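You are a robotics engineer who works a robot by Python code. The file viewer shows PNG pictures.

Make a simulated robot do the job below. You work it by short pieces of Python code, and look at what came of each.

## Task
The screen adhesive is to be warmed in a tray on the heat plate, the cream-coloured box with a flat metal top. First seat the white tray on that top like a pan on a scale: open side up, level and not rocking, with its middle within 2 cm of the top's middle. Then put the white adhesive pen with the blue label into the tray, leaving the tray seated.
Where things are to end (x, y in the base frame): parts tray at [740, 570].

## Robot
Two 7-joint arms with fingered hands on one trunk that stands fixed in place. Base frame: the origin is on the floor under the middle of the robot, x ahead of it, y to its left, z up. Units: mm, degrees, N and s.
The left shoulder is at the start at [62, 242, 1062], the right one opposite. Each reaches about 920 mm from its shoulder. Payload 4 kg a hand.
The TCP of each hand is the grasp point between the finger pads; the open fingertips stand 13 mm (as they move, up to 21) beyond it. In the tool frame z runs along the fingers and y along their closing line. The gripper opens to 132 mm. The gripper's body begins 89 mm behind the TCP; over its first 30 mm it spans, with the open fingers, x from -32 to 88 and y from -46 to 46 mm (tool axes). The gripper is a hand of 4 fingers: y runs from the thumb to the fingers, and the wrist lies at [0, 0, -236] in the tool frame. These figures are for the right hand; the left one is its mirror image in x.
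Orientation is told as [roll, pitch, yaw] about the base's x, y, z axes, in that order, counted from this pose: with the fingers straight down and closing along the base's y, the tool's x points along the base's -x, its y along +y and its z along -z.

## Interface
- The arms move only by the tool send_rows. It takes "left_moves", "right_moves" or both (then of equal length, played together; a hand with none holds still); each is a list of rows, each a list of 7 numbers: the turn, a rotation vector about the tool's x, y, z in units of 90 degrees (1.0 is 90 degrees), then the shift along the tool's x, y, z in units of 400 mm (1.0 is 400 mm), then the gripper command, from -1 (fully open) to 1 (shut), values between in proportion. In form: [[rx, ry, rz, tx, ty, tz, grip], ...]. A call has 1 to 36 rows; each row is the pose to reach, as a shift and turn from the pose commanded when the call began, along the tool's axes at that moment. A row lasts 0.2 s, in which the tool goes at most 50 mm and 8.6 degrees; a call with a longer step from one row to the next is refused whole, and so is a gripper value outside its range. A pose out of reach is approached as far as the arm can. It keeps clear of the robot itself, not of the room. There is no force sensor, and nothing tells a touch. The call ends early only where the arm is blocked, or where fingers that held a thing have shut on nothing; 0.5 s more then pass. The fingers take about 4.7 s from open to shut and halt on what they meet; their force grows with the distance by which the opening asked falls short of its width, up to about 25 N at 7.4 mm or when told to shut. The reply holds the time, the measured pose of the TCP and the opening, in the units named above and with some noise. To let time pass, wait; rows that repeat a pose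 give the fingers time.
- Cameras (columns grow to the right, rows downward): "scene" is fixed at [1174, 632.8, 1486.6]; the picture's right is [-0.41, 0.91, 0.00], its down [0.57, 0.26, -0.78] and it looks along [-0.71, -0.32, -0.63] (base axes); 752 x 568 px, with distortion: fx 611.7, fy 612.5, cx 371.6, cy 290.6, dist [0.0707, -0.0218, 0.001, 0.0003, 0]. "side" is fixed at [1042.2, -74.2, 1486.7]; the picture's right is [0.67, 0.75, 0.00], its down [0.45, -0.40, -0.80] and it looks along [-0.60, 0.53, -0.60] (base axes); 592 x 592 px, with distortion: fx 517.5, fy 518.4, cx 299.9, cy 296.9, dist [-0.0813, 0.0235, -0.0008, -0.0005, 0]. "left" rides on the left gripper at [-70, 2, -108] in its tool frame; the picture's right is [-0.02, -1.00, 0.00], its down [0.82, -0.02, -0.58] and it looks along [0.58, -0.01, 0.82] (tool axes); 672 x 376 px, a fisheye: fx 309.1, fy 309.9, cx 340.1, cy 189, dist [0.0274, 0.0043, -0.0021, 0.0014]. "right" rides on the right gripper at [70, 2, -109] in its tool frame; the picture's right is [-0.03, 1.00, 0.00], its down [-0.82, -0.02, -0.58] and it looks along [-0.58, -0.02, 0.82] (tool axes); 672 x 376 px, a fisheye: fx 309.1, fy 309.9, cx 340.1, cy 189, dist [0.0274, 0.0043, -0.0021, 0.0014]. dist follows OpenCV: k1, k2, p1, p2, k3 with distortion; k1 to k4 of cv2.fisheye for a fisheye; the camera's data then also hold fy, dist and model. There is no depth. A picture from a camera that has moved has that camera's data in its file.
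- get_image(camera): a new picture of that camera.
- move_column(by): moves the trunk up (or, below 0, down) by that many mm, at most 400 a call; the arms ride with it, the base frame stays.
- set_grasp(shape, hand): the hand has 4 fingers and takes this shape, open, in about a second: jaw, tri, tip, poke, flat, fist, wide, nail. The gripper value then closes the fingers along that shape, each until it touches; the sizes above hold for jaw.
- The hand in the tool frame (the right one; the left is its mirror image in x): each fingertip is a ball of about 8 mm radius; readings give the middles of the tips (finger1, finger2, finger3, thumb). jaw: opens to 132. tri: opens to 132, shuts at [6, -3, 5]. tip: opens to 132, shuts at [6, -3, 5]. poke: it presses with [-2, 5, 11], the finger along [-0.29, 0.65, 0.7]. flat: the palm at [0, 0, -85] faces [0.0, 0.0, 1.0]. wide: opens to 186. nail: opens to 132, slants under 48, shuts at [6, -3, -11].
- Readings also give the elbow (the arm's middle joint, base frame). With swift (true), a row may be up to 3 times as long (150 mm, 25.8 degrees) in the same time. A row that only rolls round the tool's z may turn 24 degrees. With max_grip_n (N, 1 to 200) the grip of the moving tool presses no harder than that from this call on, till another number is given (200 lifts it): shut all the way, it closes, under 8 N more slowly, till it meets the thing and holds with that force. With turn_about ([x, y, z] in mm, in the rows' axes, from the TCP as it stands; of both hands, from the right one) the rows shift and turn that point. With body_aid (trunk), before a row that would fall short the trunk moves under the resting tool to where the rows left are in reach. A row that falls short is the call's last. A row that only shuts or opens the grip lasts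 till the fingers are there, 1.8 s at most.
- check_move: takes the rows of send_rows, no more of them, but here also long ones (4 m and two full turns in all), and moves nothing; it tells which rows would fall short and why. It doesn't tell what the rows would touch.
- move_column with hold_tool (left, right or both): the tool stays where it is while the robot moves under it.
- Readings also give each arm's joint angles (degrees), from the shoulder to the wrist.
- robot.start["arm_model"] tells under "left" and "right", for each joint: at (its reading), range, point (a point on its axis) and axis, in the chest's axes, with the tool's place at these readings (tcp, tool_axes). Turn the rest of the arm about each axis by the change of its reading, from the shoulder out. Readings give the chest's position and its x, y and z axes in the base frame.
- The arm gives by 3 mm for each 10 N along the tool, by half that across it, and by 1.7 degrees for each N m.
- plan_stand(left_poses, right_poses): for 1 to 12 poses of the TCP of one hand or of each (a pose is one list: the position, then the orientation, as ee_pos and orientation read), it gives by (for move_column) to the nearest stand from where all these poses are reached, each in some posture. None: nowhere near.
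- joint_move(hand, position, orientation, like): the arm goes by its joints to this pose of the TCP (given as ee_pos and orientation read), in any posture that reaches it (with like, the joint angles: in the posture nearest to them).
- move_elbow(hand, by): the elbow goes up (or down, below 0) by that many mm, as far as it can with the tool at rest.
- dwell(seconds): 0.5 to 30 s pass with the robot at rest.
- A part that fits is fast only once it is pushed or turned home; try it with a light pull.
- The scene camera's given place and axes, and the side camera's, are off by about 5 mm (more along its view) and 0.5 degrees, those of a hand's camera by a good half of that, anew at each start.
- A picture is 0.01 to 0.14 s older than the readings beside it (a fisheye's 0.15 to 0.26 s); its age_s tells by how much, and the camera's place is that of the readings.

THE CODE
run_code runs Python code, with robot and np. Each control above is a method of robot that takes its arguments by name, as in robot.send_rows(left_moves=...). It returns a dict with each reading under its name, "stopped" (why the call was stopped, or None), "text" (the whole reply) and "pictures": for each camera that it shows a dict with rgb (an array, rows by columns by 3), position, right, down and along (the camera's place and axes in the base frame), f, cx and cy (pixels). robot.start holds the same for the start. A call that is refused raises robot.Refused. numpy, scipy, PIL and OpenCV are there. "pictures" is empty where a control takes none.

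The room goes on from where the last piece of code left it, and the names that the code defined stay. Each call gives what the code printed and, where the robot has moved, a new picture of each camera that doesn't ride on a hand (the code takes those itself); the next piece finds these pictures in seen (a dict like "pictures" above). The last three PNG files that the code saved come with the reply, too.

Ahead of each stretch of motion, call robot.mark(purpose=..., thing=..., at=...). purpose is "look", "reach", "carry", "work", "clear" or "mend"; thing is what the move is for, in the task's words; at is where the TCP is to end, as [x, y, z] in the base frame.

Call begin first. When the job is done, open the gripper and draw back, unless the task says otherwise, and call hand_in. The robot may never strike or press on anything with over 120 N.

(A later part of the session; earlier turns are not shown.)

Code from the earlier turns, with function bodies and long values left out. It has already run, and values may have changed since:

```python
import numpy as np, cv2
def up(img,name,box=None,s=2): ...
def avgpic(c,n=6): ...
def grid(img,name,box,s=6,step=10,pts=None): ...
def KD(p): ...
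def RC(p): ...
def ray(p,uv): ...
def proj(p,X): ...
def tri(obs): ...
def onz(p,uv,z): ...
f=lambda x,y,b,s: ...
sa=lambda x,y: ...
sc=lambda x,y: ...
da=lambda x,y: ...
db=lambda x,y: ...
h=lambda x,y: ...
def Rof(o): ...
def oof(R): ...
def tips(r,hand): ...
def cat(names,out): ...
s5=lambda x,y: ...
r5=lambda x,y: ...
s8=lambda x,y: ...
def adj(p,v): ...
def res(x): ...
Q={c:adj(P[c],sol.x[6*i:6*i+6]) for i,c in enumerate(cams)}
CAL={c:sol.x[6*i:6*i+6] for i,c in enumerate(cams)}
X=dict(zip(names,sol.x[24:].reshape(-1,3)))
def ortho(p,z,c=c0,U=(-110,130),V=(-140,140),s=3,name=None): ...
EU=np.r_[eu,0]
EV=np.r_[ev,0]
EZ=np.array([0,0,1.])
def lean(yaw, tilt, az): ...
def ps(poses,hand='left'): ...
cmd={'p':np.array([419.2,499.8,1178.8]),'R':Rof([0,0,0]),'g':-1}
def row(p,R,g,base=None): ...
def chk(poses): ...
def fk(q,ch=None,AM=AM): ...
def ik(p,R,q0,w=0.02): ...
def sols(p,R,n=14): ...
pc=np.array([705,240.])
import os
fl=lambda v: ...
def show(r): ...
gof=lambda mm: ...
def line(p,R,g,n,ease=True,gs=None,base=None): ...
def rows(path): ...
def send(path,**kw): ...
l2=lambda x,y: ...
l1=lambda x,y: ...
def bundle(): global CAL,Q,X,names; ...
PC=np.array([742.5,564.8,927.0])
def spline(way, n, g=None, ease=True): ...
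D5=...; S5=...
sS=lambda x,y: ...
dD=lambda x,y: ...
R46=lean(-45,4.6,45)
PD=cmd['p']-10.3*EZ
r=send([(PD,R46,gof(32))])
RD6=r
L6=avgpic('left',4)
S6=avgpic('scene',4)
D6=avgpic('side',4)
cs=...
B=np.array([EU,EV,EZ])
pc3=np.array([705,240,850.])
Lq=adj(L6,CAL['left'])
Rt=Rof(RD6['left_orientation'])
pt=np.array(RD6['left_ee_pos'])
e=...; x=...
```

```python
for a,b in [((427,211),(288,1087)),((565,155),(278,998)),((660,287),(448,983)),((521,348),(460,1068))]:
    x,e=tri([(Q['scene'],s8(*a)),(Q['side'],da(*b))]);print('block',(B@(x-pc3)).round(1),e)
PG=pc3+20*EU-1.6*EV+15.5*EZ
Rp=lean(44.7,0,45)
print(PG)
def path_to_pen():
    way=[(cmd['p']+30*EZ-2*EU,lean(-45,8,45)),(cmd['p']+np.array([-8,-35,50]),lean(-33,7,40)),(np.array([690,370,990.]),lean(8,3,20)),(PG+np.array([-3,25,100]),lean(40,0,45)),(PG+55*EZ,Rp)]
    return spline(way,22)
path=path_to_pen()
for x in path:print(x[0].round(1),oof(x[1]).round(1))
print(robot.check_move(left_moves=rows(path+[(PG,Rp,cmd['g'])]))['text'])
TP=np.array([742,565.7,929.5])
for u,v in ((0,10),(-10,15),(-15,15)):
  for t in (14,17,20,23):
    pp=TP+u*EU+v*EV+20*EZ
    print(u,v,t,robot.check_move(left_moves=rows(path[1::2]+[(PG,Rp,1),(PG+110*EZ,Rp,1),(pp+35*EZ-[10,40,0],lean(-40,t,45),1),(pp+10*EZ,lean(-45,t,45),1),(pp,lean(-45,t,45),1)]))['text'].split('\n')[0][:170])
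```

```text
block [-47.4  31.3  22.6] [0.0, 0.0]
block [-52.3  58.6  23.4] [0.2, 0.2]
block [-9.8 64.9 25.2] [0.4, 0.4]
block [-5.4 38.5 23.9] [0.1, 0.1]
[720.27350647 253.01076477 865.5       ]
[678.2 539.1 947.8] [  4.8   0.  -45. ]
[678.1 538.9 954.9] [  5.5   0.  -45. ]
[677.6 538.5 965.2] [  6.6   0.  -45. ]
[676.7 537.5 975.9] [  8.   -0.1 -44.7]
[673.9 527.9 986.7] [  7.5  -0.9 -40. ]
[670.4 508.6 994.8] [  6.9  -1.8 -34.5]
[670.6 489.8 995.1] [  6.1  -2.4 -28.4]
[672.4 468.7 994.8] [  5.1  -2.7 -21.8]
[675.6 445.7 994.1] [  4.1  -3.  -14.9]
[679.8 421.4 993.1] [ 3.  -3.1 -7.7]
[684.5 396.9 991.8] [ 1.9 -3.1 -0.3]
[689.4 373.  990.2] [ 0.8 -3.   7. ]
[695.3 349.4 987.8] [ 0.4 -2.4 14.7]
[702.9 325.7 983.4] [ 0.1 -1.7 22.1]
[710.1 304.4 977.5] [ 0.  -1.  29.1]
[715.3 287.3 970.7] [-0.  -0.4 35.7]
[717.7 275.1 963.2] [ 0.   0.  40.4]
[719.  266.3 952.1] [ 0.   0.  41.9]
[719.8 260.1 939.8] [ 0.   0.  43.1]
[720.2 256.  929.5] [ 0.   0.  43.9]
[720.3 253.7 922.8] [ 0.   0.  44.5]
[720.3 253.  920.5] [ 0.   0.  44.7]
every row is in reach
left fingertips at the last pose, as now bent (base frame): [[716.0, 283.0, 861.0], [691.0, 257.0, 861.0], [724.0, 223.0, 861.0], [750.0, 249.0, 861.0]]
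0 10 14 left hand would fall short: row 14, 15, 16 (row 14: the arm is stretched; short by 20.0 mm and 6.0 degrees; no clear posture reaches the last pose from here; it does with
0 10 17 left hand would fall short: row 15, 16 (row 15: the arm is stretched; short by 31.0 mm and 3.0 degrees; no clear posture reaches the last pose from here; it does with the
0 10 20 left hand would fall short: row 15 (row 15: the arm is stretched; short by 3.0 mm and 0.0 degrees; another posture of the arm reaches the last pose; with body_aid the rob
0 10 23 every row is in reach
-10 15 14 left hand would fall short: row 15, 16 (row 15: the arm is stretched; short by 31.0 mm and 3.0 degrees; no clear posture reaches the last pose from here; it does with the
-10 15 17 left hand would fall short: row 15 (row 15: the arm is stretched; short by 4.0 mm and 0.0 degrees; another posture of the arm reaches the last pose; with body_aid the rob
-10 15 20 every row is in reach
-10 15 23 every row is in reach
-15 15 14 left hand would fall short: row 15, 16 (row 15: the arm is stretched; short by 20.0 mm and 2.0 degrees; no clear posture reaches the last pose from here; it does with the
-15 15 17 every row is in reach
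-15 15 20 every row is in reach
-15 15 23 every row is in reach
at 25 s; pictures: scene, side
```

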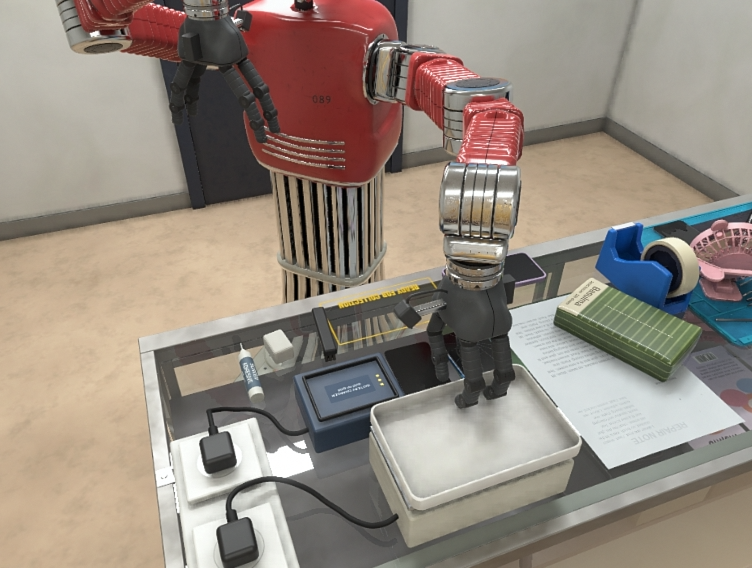

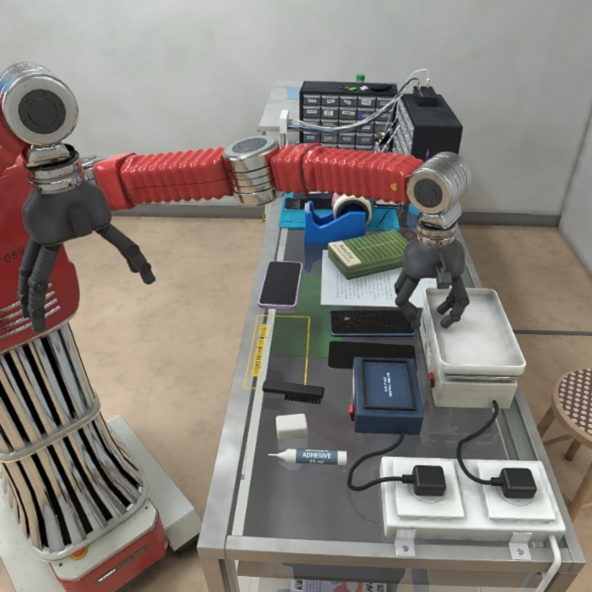

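```python
Rp=lean(44.7,4,135)
penc=pc3+23*EU-1.6*EV+10.8*EZ
PG=penc-5.2*Rp[:,2]
way=[(cmd['p']+30*EZ-2*EU,lean(-45,8,45)),(cmd['p']+np.array([-8,-35,50]),lean(-33,7,40)),(np.array([690,370,990.]),lean(8,3,70)),(PG+np.array([-3,25,95]),lean(40,3.5,130)),(PG+45*EZ,Rp)]
path=spline(way,22)
t=robot.check_move(left_moves=rows(path+[(PG,Rp,cmd['g'])]))['text'];print(t)
if t.startswith('every'):
    robot.mark(purpose='reach',thing='white adhesive pen with the blue label',at=fl(PG))
    r=send(path);RD7=r
    L7=avgpic('left',4);S7=avgpic('scene',4);D7=avgpic('side',4)
    up(L7['rgb'],'a.png',None,2)
    ortho(adj(L7,CAL['left']),860,c=pc,U=(-80,110),V=(-70,90),s=4,name='t1.png');ortho(adj(L7,CAL['left']),874,c=pc,U=(-80,110),V=(-70,90),s=4,name='t2.png');cat(['t1.png','t2.png'],'b.png')
    T7=tips(r,'left')
    grid(S7['rgb'],'t1.png',(200,300,330,430),6,pts=proj(Q['scene'],T7));grid(D7['rgb'],'t2.png',(250,370,380,500),6,pts=proj(Q['side'],T7));cat(['t1.png','t2.png'],'c.png')
    os.remove('t1.png');os.remove('t2.png')
```

```text
every row is in reach
left fingertips at the last pose, as now bent (base frame): [[718.0, 285.0, 863.0], [693.0, 259.0, 863.0], [727.0, 225.0, 859.0], [752.0, 251.0, 859.0]]
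None {'clock': 29.8, 'left_ee_pos': [722.1, 253.6, 910.8], 'left_orientation': [4.1, 0.1, 44.7], 'left_opening': 31.5, 'left_fingertips': [[-17.6, 24.2, 5.6], [18.4, 24.3, 5.4], [18.6, -24.2, 5.0], [-18.2, -23.3, 4.7]], 'left_joint angles': [109.4, 12.3, -102.1, 26.1, -78.8, 97.8, -32.2], 'left_elbow': [410.2, 289.6, 1116.3], 'chest position': [43.9, -0.6, 1064.4]}
cmd [722.7 254.9 911. ] [ 4.   0.  44.7]
at 30 s; pictures: scene, side, a.png, b.png, c.png
```

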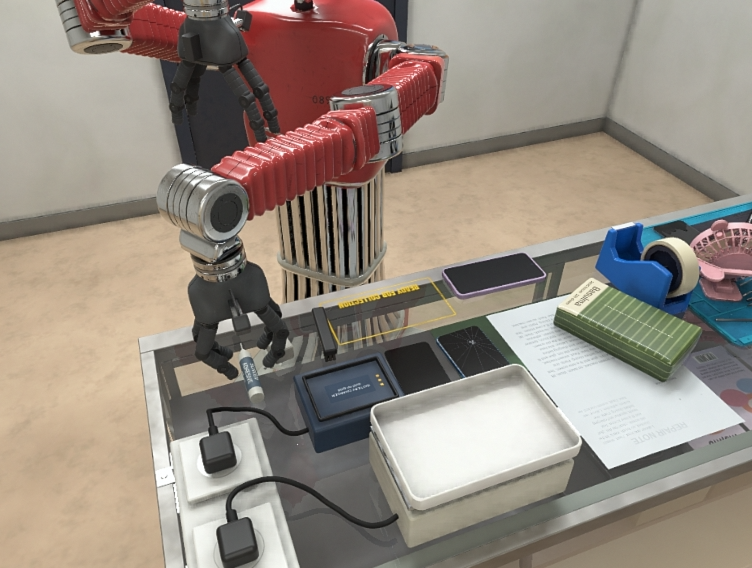

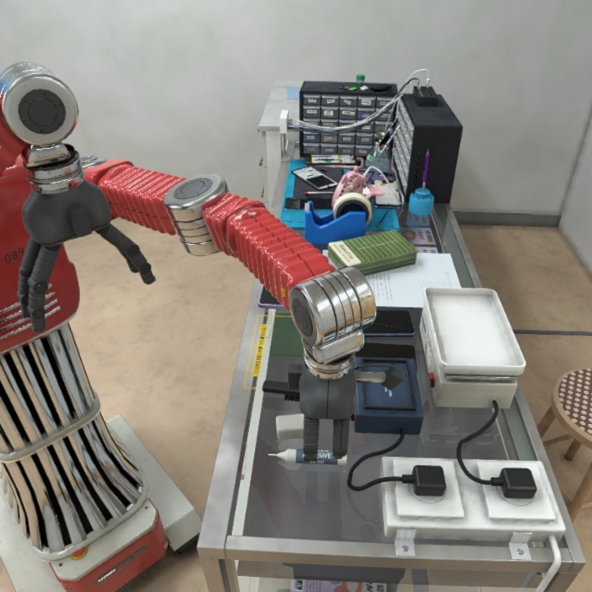

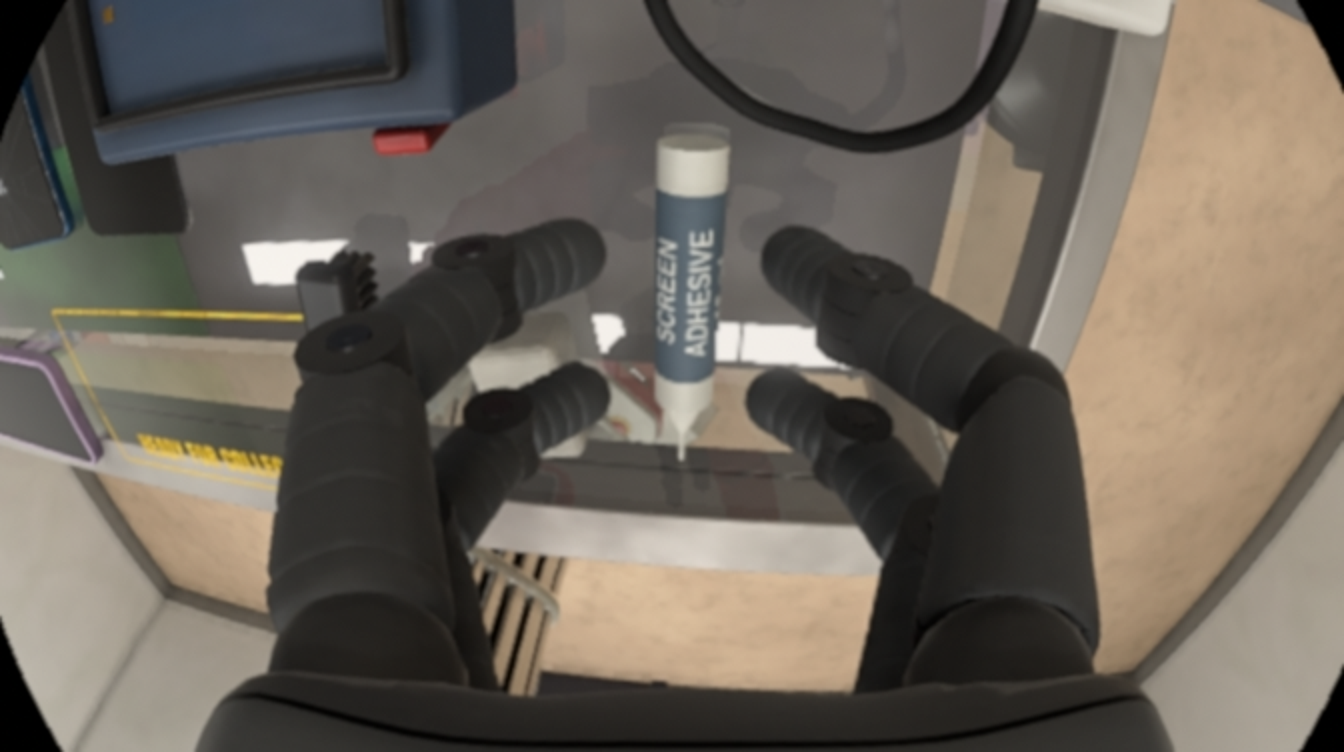

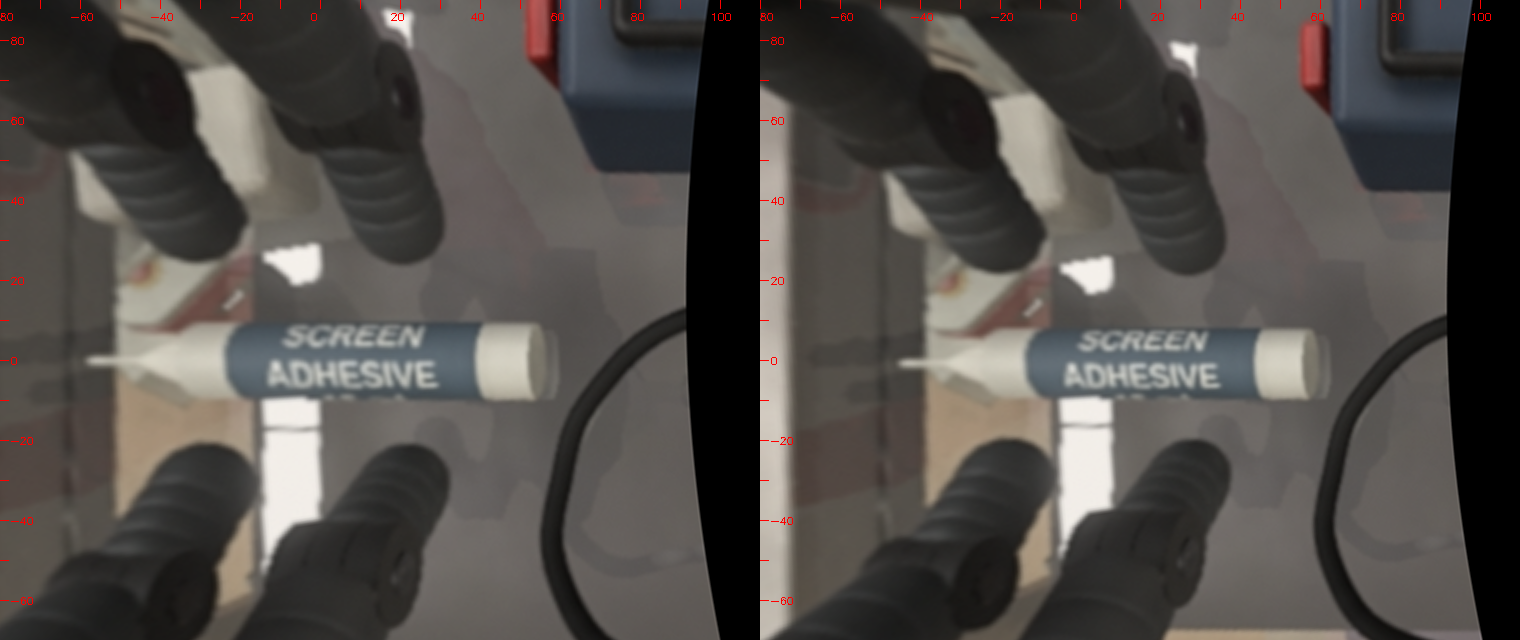

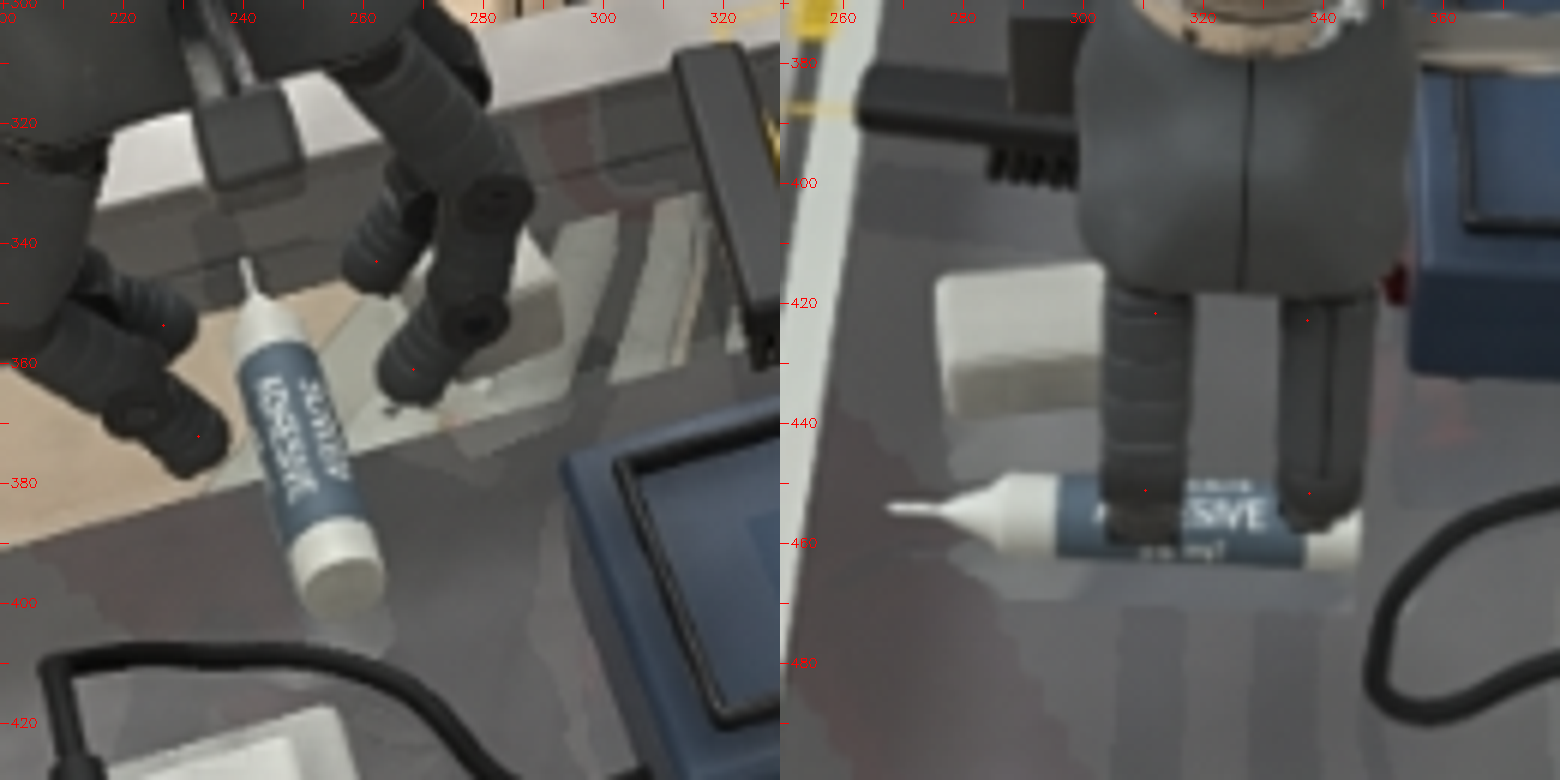

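```python
PG2=PG+1.5*EV+2.0*EU-0.2*EZ
robot.mark(purpose='reach',thing='white adhesive pen with the blue label',at=fl(PG2))
path=line(PG2,Rp,gof(28),7,gs=1)+[(PG2,Rp,1.0)]
r=send(path,max_grip_n=12);RD8=r
L8=avgpic('left',4);S8=avgpic('scene',4);D8=avgpic('side',4)
up(L8['rgb'],'a.png',None,2)
grid(S8['rgb'],'t1.png',(200,300,330,430),6);grid(D8['rgb'],'t2.png',(250,370,380,500),6);cat(['t1.png','t2.png'],'c.png')
os.remove('t1.png');os.remove('t2.png')
```

```text
None {'clock': 32.6, 'left_ee_pos': [722.4, 256.3, 865.3], 'left_orientation': [3.9, 0.2, 44.7], 'left_opening': 14.2, 'left_fingertips': [[-17.8, 14.5, 4.1], [18.5, 14.5, 4.2], [17.6, -12.6, 4.8], [-18.0, -13.8, 5.2]], 'left_joint angles': [106.0, 14.7, -102.3, 30.6, -79.5, 93.6, -30.1], 'left_elbow': [411.0, 303.1, 1096.4], 'chest position': [43.9, -0.7, 1064.4]}
cmd [723.  257.4 865.8] [ 4.   0.  44.7]
at 33 s; pictures: scene, side, a.png, c.png
```

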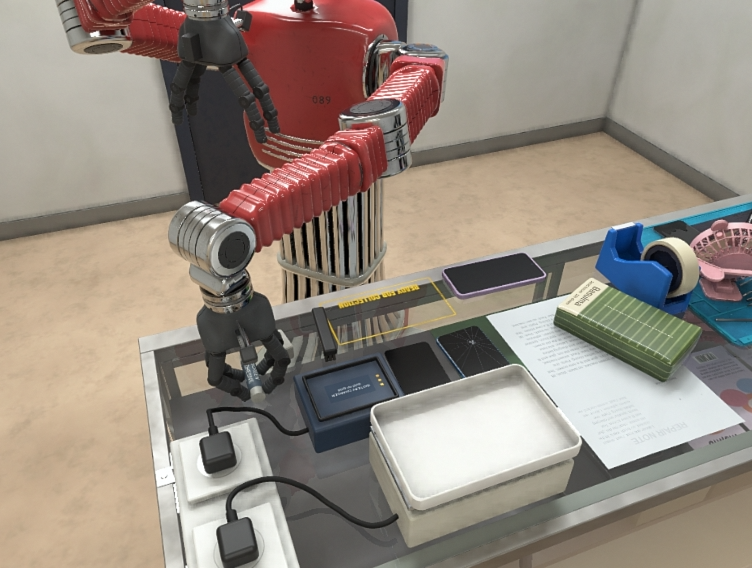

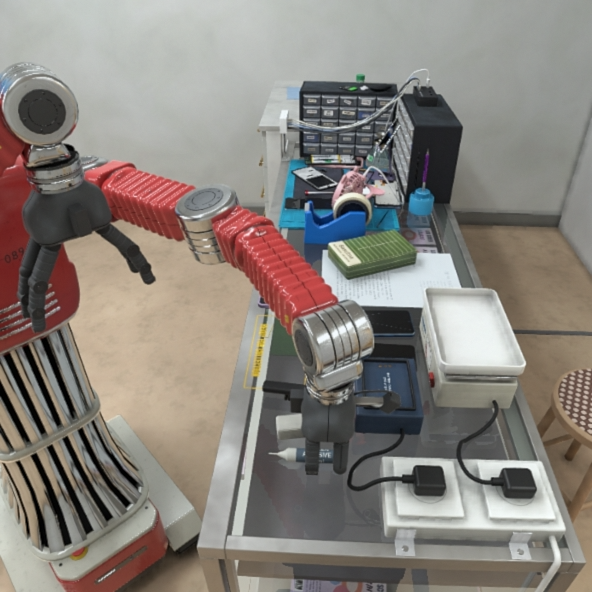

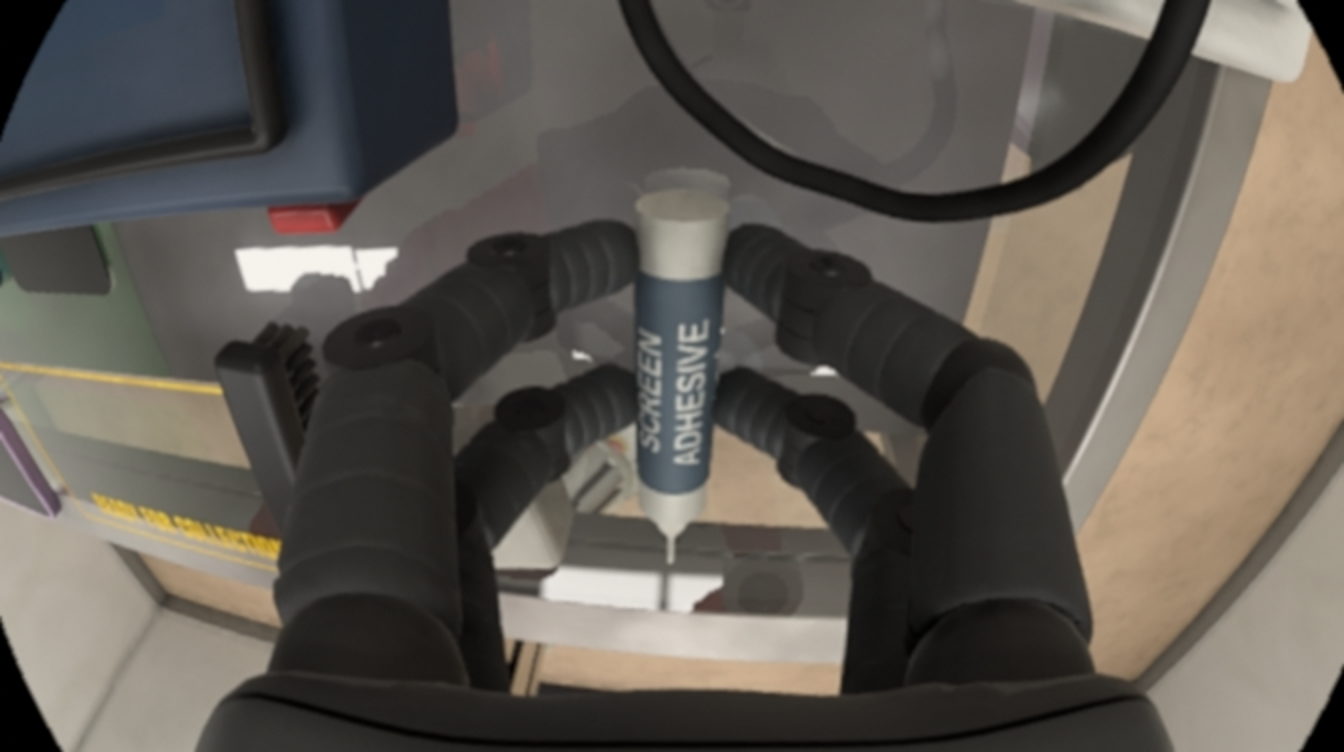

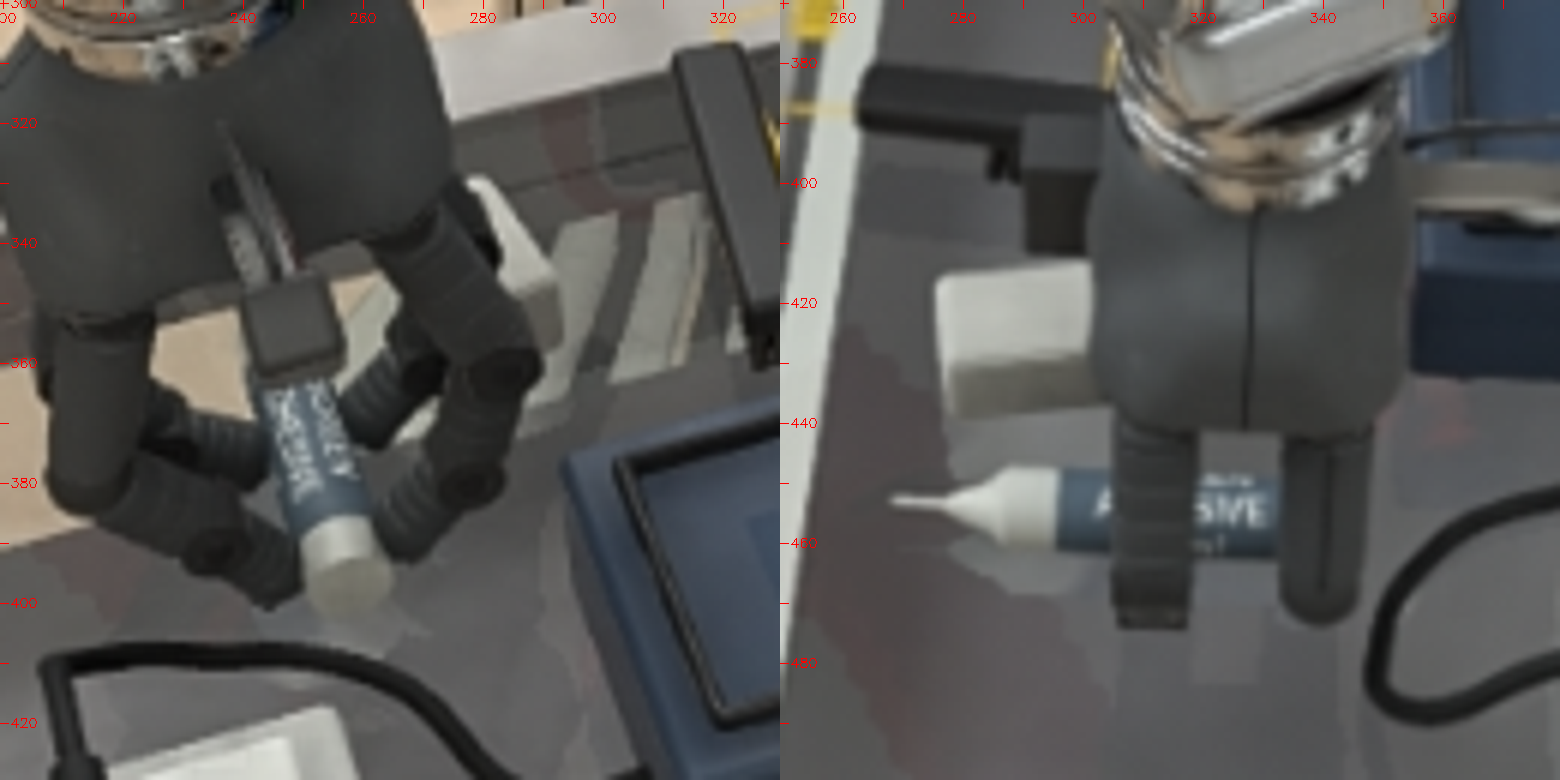

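```python
Rq=lean(135,18,45)
penT=TP-6*EU+42*EV+15.2*EZ
PP=penT-4.8*Rq[:,2]
way=[(PG2+np.array([-3,0,55]),lean(47,3,100)),(np.array([712,330,985.]),lean(76,10,35)),(np.array([704,470,1000.]),lean(112,17,42)),(PP+np.array([-4,-28,45]),lean(133,20,45)),(PP+14*EZ,lean(135,19,45))]
path=spline(way,24,g=1.0)
for x in path:print(x[0].round(1),oof(x[1]).round(1),(x[0]+x[1]@[82,0,5]).round())
t=robot.check_move(left_moves=rows(path+[(PP,Rq,1.)]))['text'];print(t)
if t.startswith('every'):
    robot.mark(purpose='carry',thing='white adhesive pen with the blue label',at=fl(PP))
    r=send(path);RD9=r
    L9=avgpic('left',4);S9=avgpic('scene',4);D9=avgpic('side',4)
    up(L9['rgb'],'a.png',None,2)
    grid(S9['rgb'],'b.png',(350,330,600,560),5)
    grid(D9['rgb'],'c.png',(390,260,550,420),6)
```

```text
[722.9 257.4 868.2] [ 3.9 -0.1 44.8] [664. 200. 863.]
[722.6 257.4 875.1] [ 3.8 -0.3 45. ] [664. 200. 870.]
[722.1 257.4 885.9] [ 3.5 -0.6 45.4] [664. 199. 880.]
[721.4 257.4 899.6] [ 3.1 -1.  46. ] [664. 199. 893.]
[720.5 257.4 914.8] [ 2.6 -1.6 46.7] [664. 198. 908.]
[719.2 259.2 930.5] [ 1.5 -2.7 50.5] [667. 196. 922.]
[717.5 270.4 948.1] [-0.3 -4.2 56.8] [673. 202. 937.]
[715.4 290.1 965.5] [-2.4 -5.7 63.7] [680. 217. 952.]
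[713.3 314.3 979.5] [-4.8 -6.9 71.2] [688. 238. 965.]
[711.4 337.3 986.6] [-7.2 -7.6 78.6] [696. 258. 971.]
[709.6 361.6 991.1] [-9.  -7.7 85.4] [704. 281. 975.]
[707.7 388.1 994.8] [-10.8  -7.5  92.3] [712. 308. 979.]
[706.  415.6 997.6] [-12.7  -7.1  99.2] [720. 336. 983.]
[704.8 442.9 999.4] [-14.4  -6.5 106. ] [728. 365. 985.]
[ 704.   468.9 1000. ] [-16.   -5.8 112.5] [736. 395. 987.]
[703.6 494.3 999.6] [-17.2  -4.6 118. ] [743. 423. 988.]
[703.3 518.7 998.6] [-18.2  -3.4 123.1] [749. 451. 989.]
[703.1 540.2 997. ] [-19.1  -2.2 127.7] [754. 476. 989.]
[703.  557.3 995. ] [-19.8  -1.1 131.8] [759. 497. 989.]
[703.4 569.8 990.6] [-19.7  -0.5 133.6] [761. 512. 985.]
[704.6 579.  980.8] [-19.4  -0.3 134.2] [763. 521. 976.]
[705.9 585.2 971.4] [-1.920e+01 -1.000e-01  1.346e+02] [765. 528. 967.]
[706.7 588.9 965.3] [-19.1  -0.  134.9] [766. 532. 961.]
[707.  590.1 963.3] [-19.   0. 135.] [766. 533. 959.]
every row is in reach
left fingertips at the last pose, as now bent (base frame): [[685.0, 594.0, 941.0], [711.0, 568.0, 941.0], [730.0, 587.0, 949.0], [705.0, 613.0, 949.0]]
None {'clock': 37.7, 'left_ee_pos': [707.9, 590.3, 963.4], 'left_orientation': [-19.2, -0.4, 134.6], 'left_opening': 14.2, 'left_fingertips': [[-17.8, 14.5, 4.1], [18.5, 14.5, 4.2], [17.6, -12.6, 4.8], [-17.9, -13.5, 4.6]], 'left_joint angles': [116.8, 41.0, -107.5, 32.7, -89.2, 82.3, 35.2], 'left_elbow': [336.4, 451.5, 1140.4], 'chest position': [44.7, -1.0, 1063.6]}
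cmd [707.  590.1 963.3] [-19.   0. 135.]
at 38 s; pictures: scene, side, a.png, b.png, c.png
```

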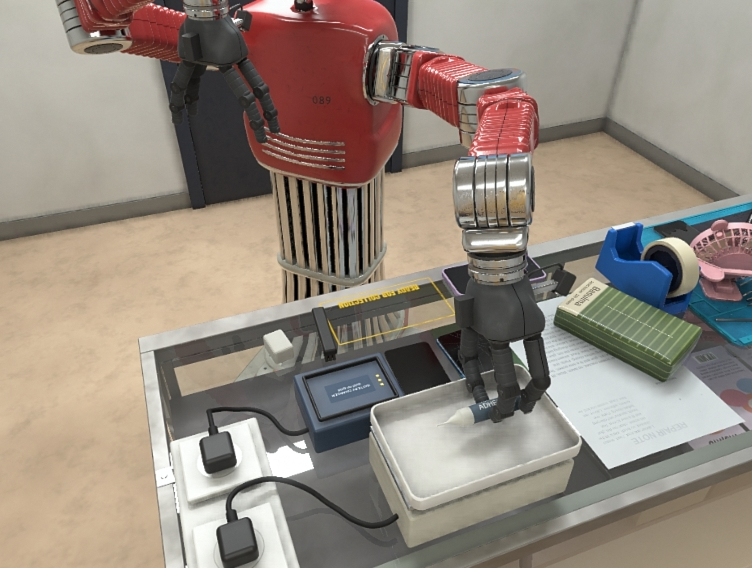

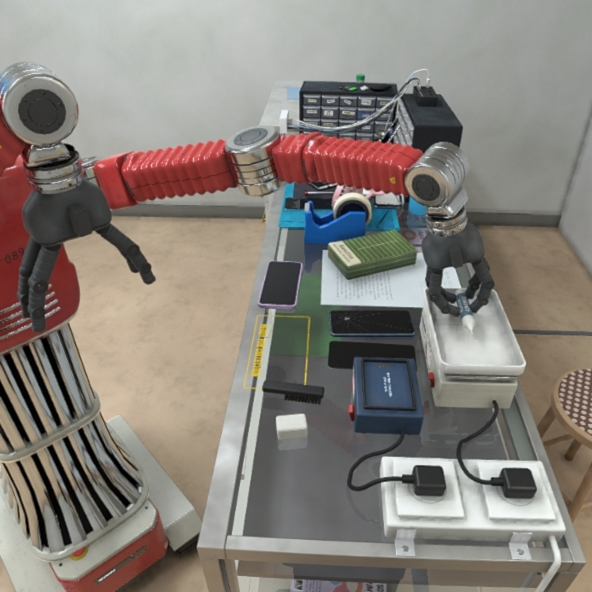

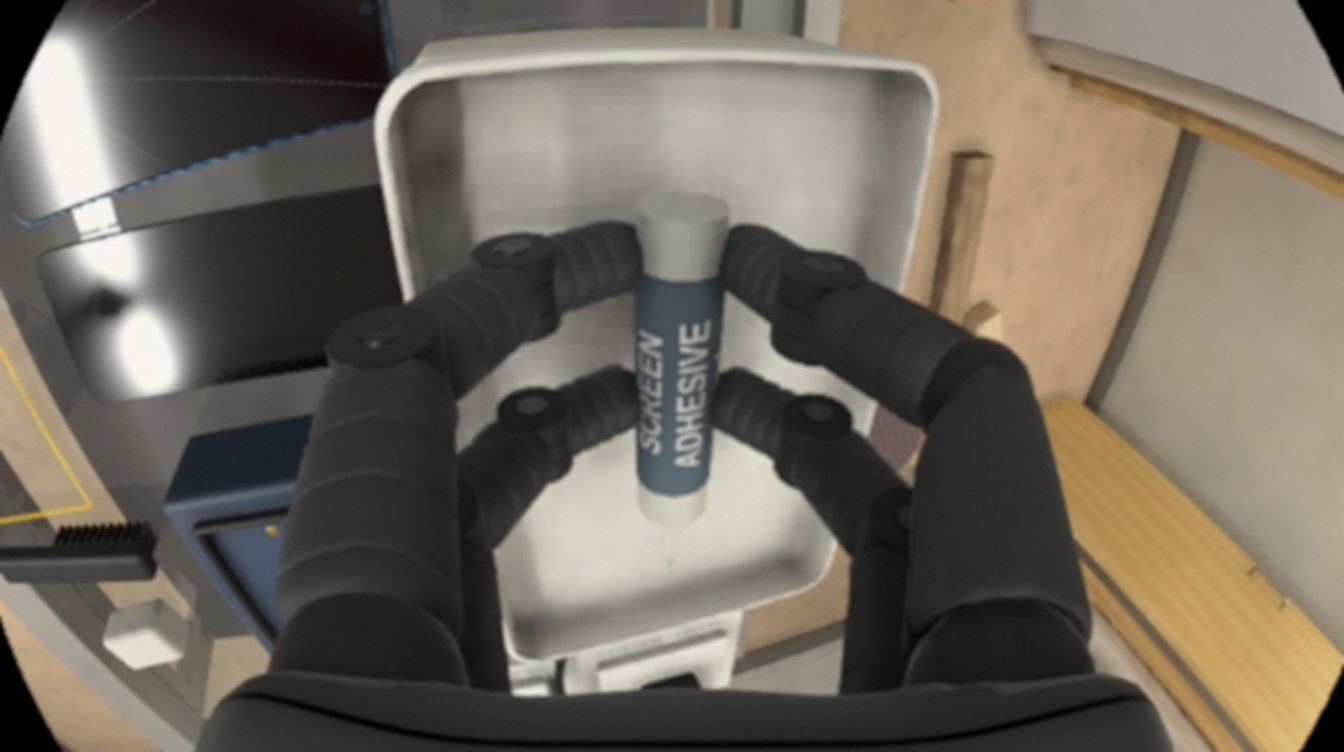

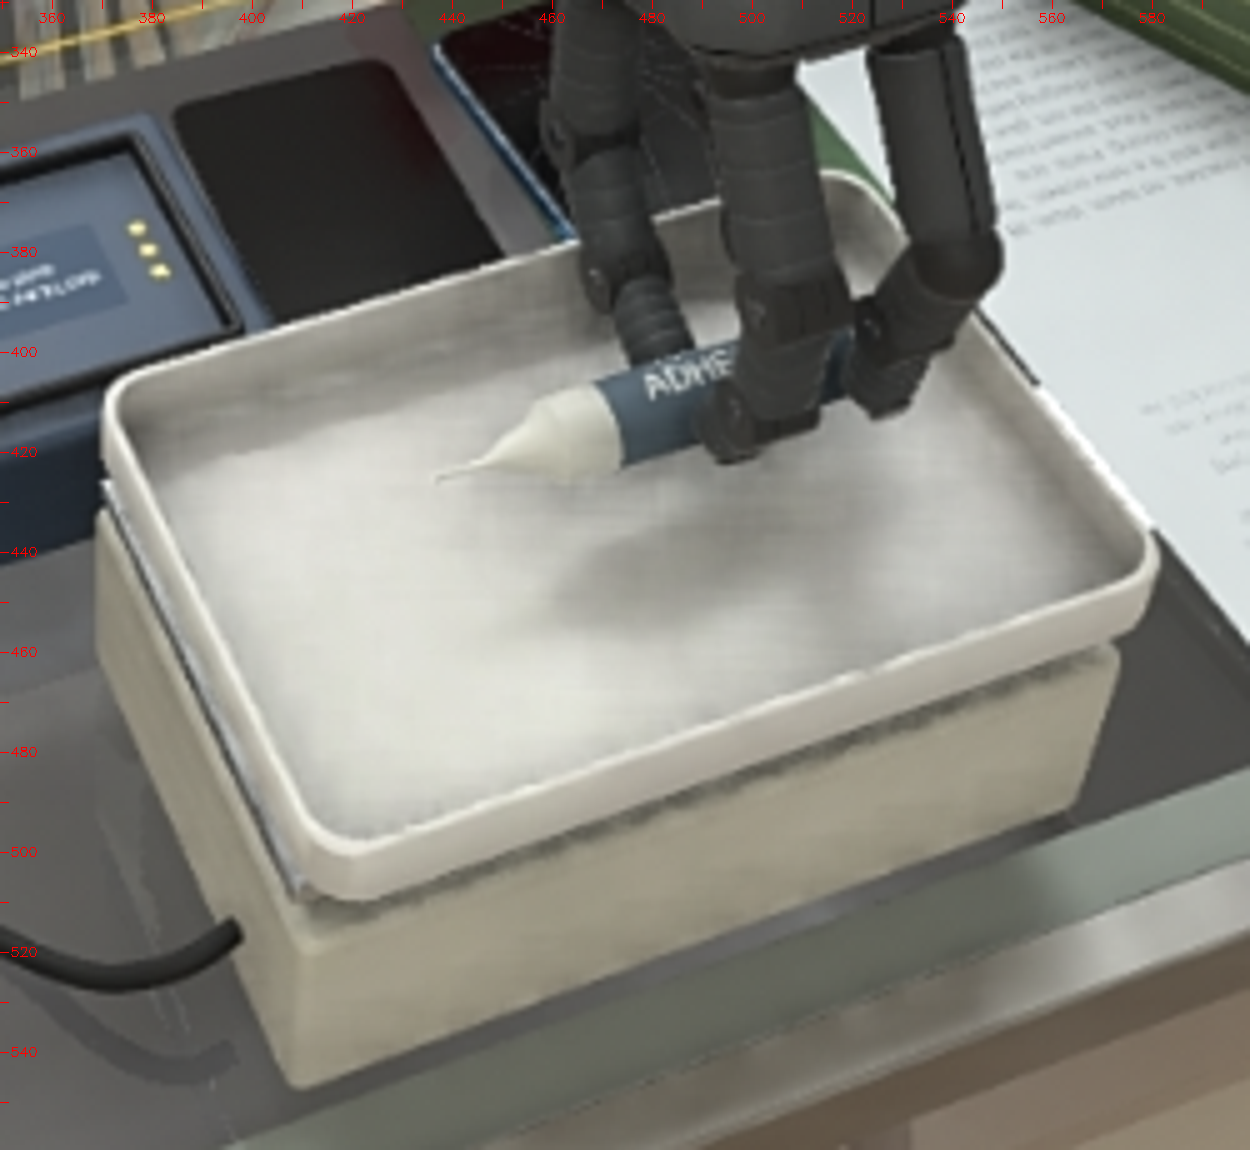

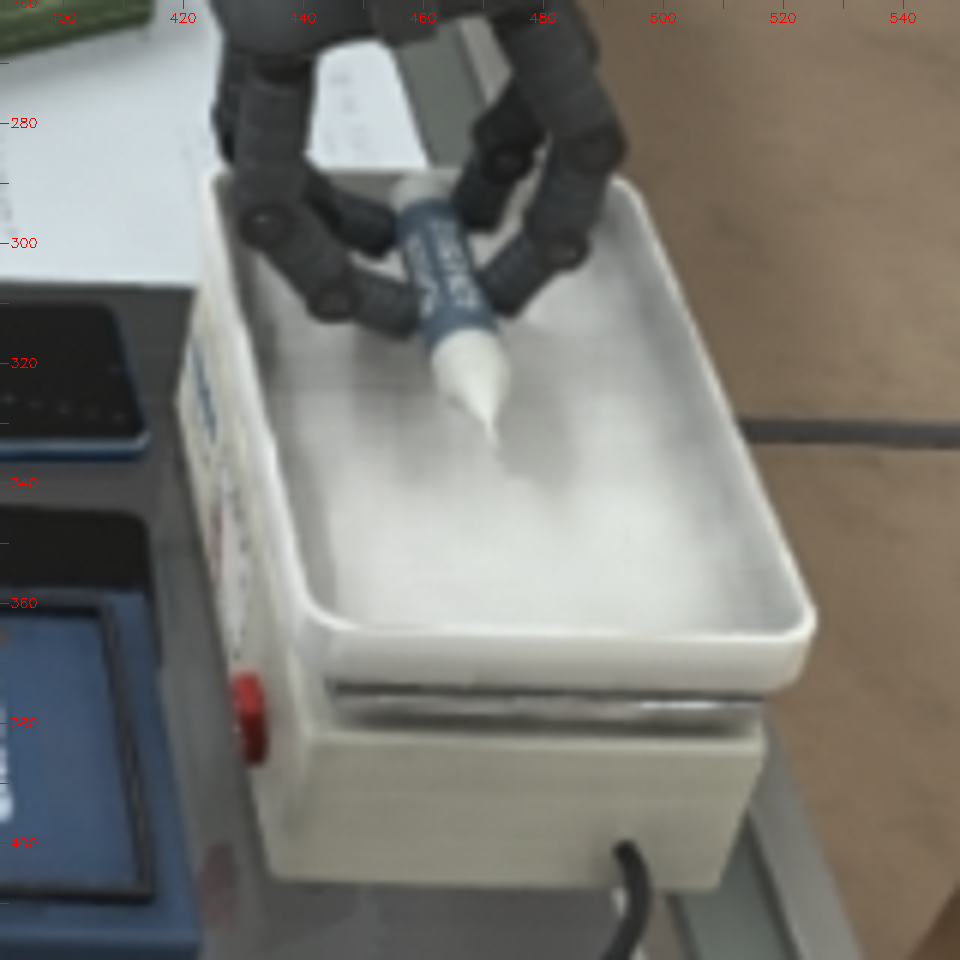

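```python
for tl in (15.5,16,17,18):
    Rq=lean(135,tl,45)
    penT=TP-7*EU+42*EV+(8.3+20.5*np.sin(np.radians(tl)))*EZ
    PP=penT-4.8*Rq[:,2]
    path=line(PP,Rq,1.0,6)
    t=robot.check_move(left_moves=rows(path))['text'];print(tl,t)
    if t.startswith('every'):break
robot.mark(purpose='carry',thing='white adhesive pen with the blue label',at=fl(PP))
r=send(path)
if not r['stopped']:
    robot.mark(purpose='clear',thing='white adhesive pen with the blue label',at=fl(PP))
    r=send([(PP,Rq,gof(25))])
L10=avgpic('left',4);S10=avgpic('scene',4);D10=avgpic('side',4)
up(L10['rgb'],'a.png',None,2)
grid(S10['rgb'],'b.png',(350,330,600,560),5)
grid(D10['rgb'],'c.png',(390,260,550,420),6)
```

```text
15.5 every row is in reach
left fingertips at the last pose, as now bent (base frame): [[684.0, 593.0, 940.0], [710.0, 567.0, 940.0], [729.0, 587.0, 947.0], [704.0, 612.0, 947.0]]
None {'clock': 39.4, 'left_ee_pos': [706.0, 589.5, 948.0], 'left_orientation': [-15.5, 0.1, 135.0], 'left_opening': 14.3, 'left_fingertips': [[-17.8, 14.5, 4.1], [18.5, 14.5, 4.2], [17.6, -12.6, 4.8], [-17.9, -13.5, 4.6]], 'left_joint angles': [113.3, 35.6, -105.8, 19.7, -86.3, 84.2, 28.2], 'left_elbow': [359.1, 422.0, 1125.6], 'chest position': [44.5, -0.8, 1063.6]}
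cmd [706.4 589.5 947.9] [-15.5   0.  135. ]
None {'clock': 40.7, 'left_ee_pos': [706.3, 588.9, 947.0], 'left_orientation': [-15.5, 0.1, 135.1], 'left_opening': 23.9, 'left_fingertips': [[-17.7, 18.4, 3.7], [17.7, 18.6, 4.4], [18.6, -18.9, 5.4], [-18.0, -18.5, 5.2]], 'left_joint angles': [113.3, 35.7, -105.8, 19.9, -86.3, 84.3, 28.4], 'left_elbow': [360.7, 425.4, 1123.6], 'chest position': [44.4, -1.1, 1063.6]}
cmd [706.4 589.5 947.9] [-15.5   0.  135. ]
at 41 s; pictures: scene, side, a.png, b.png, c.png
```

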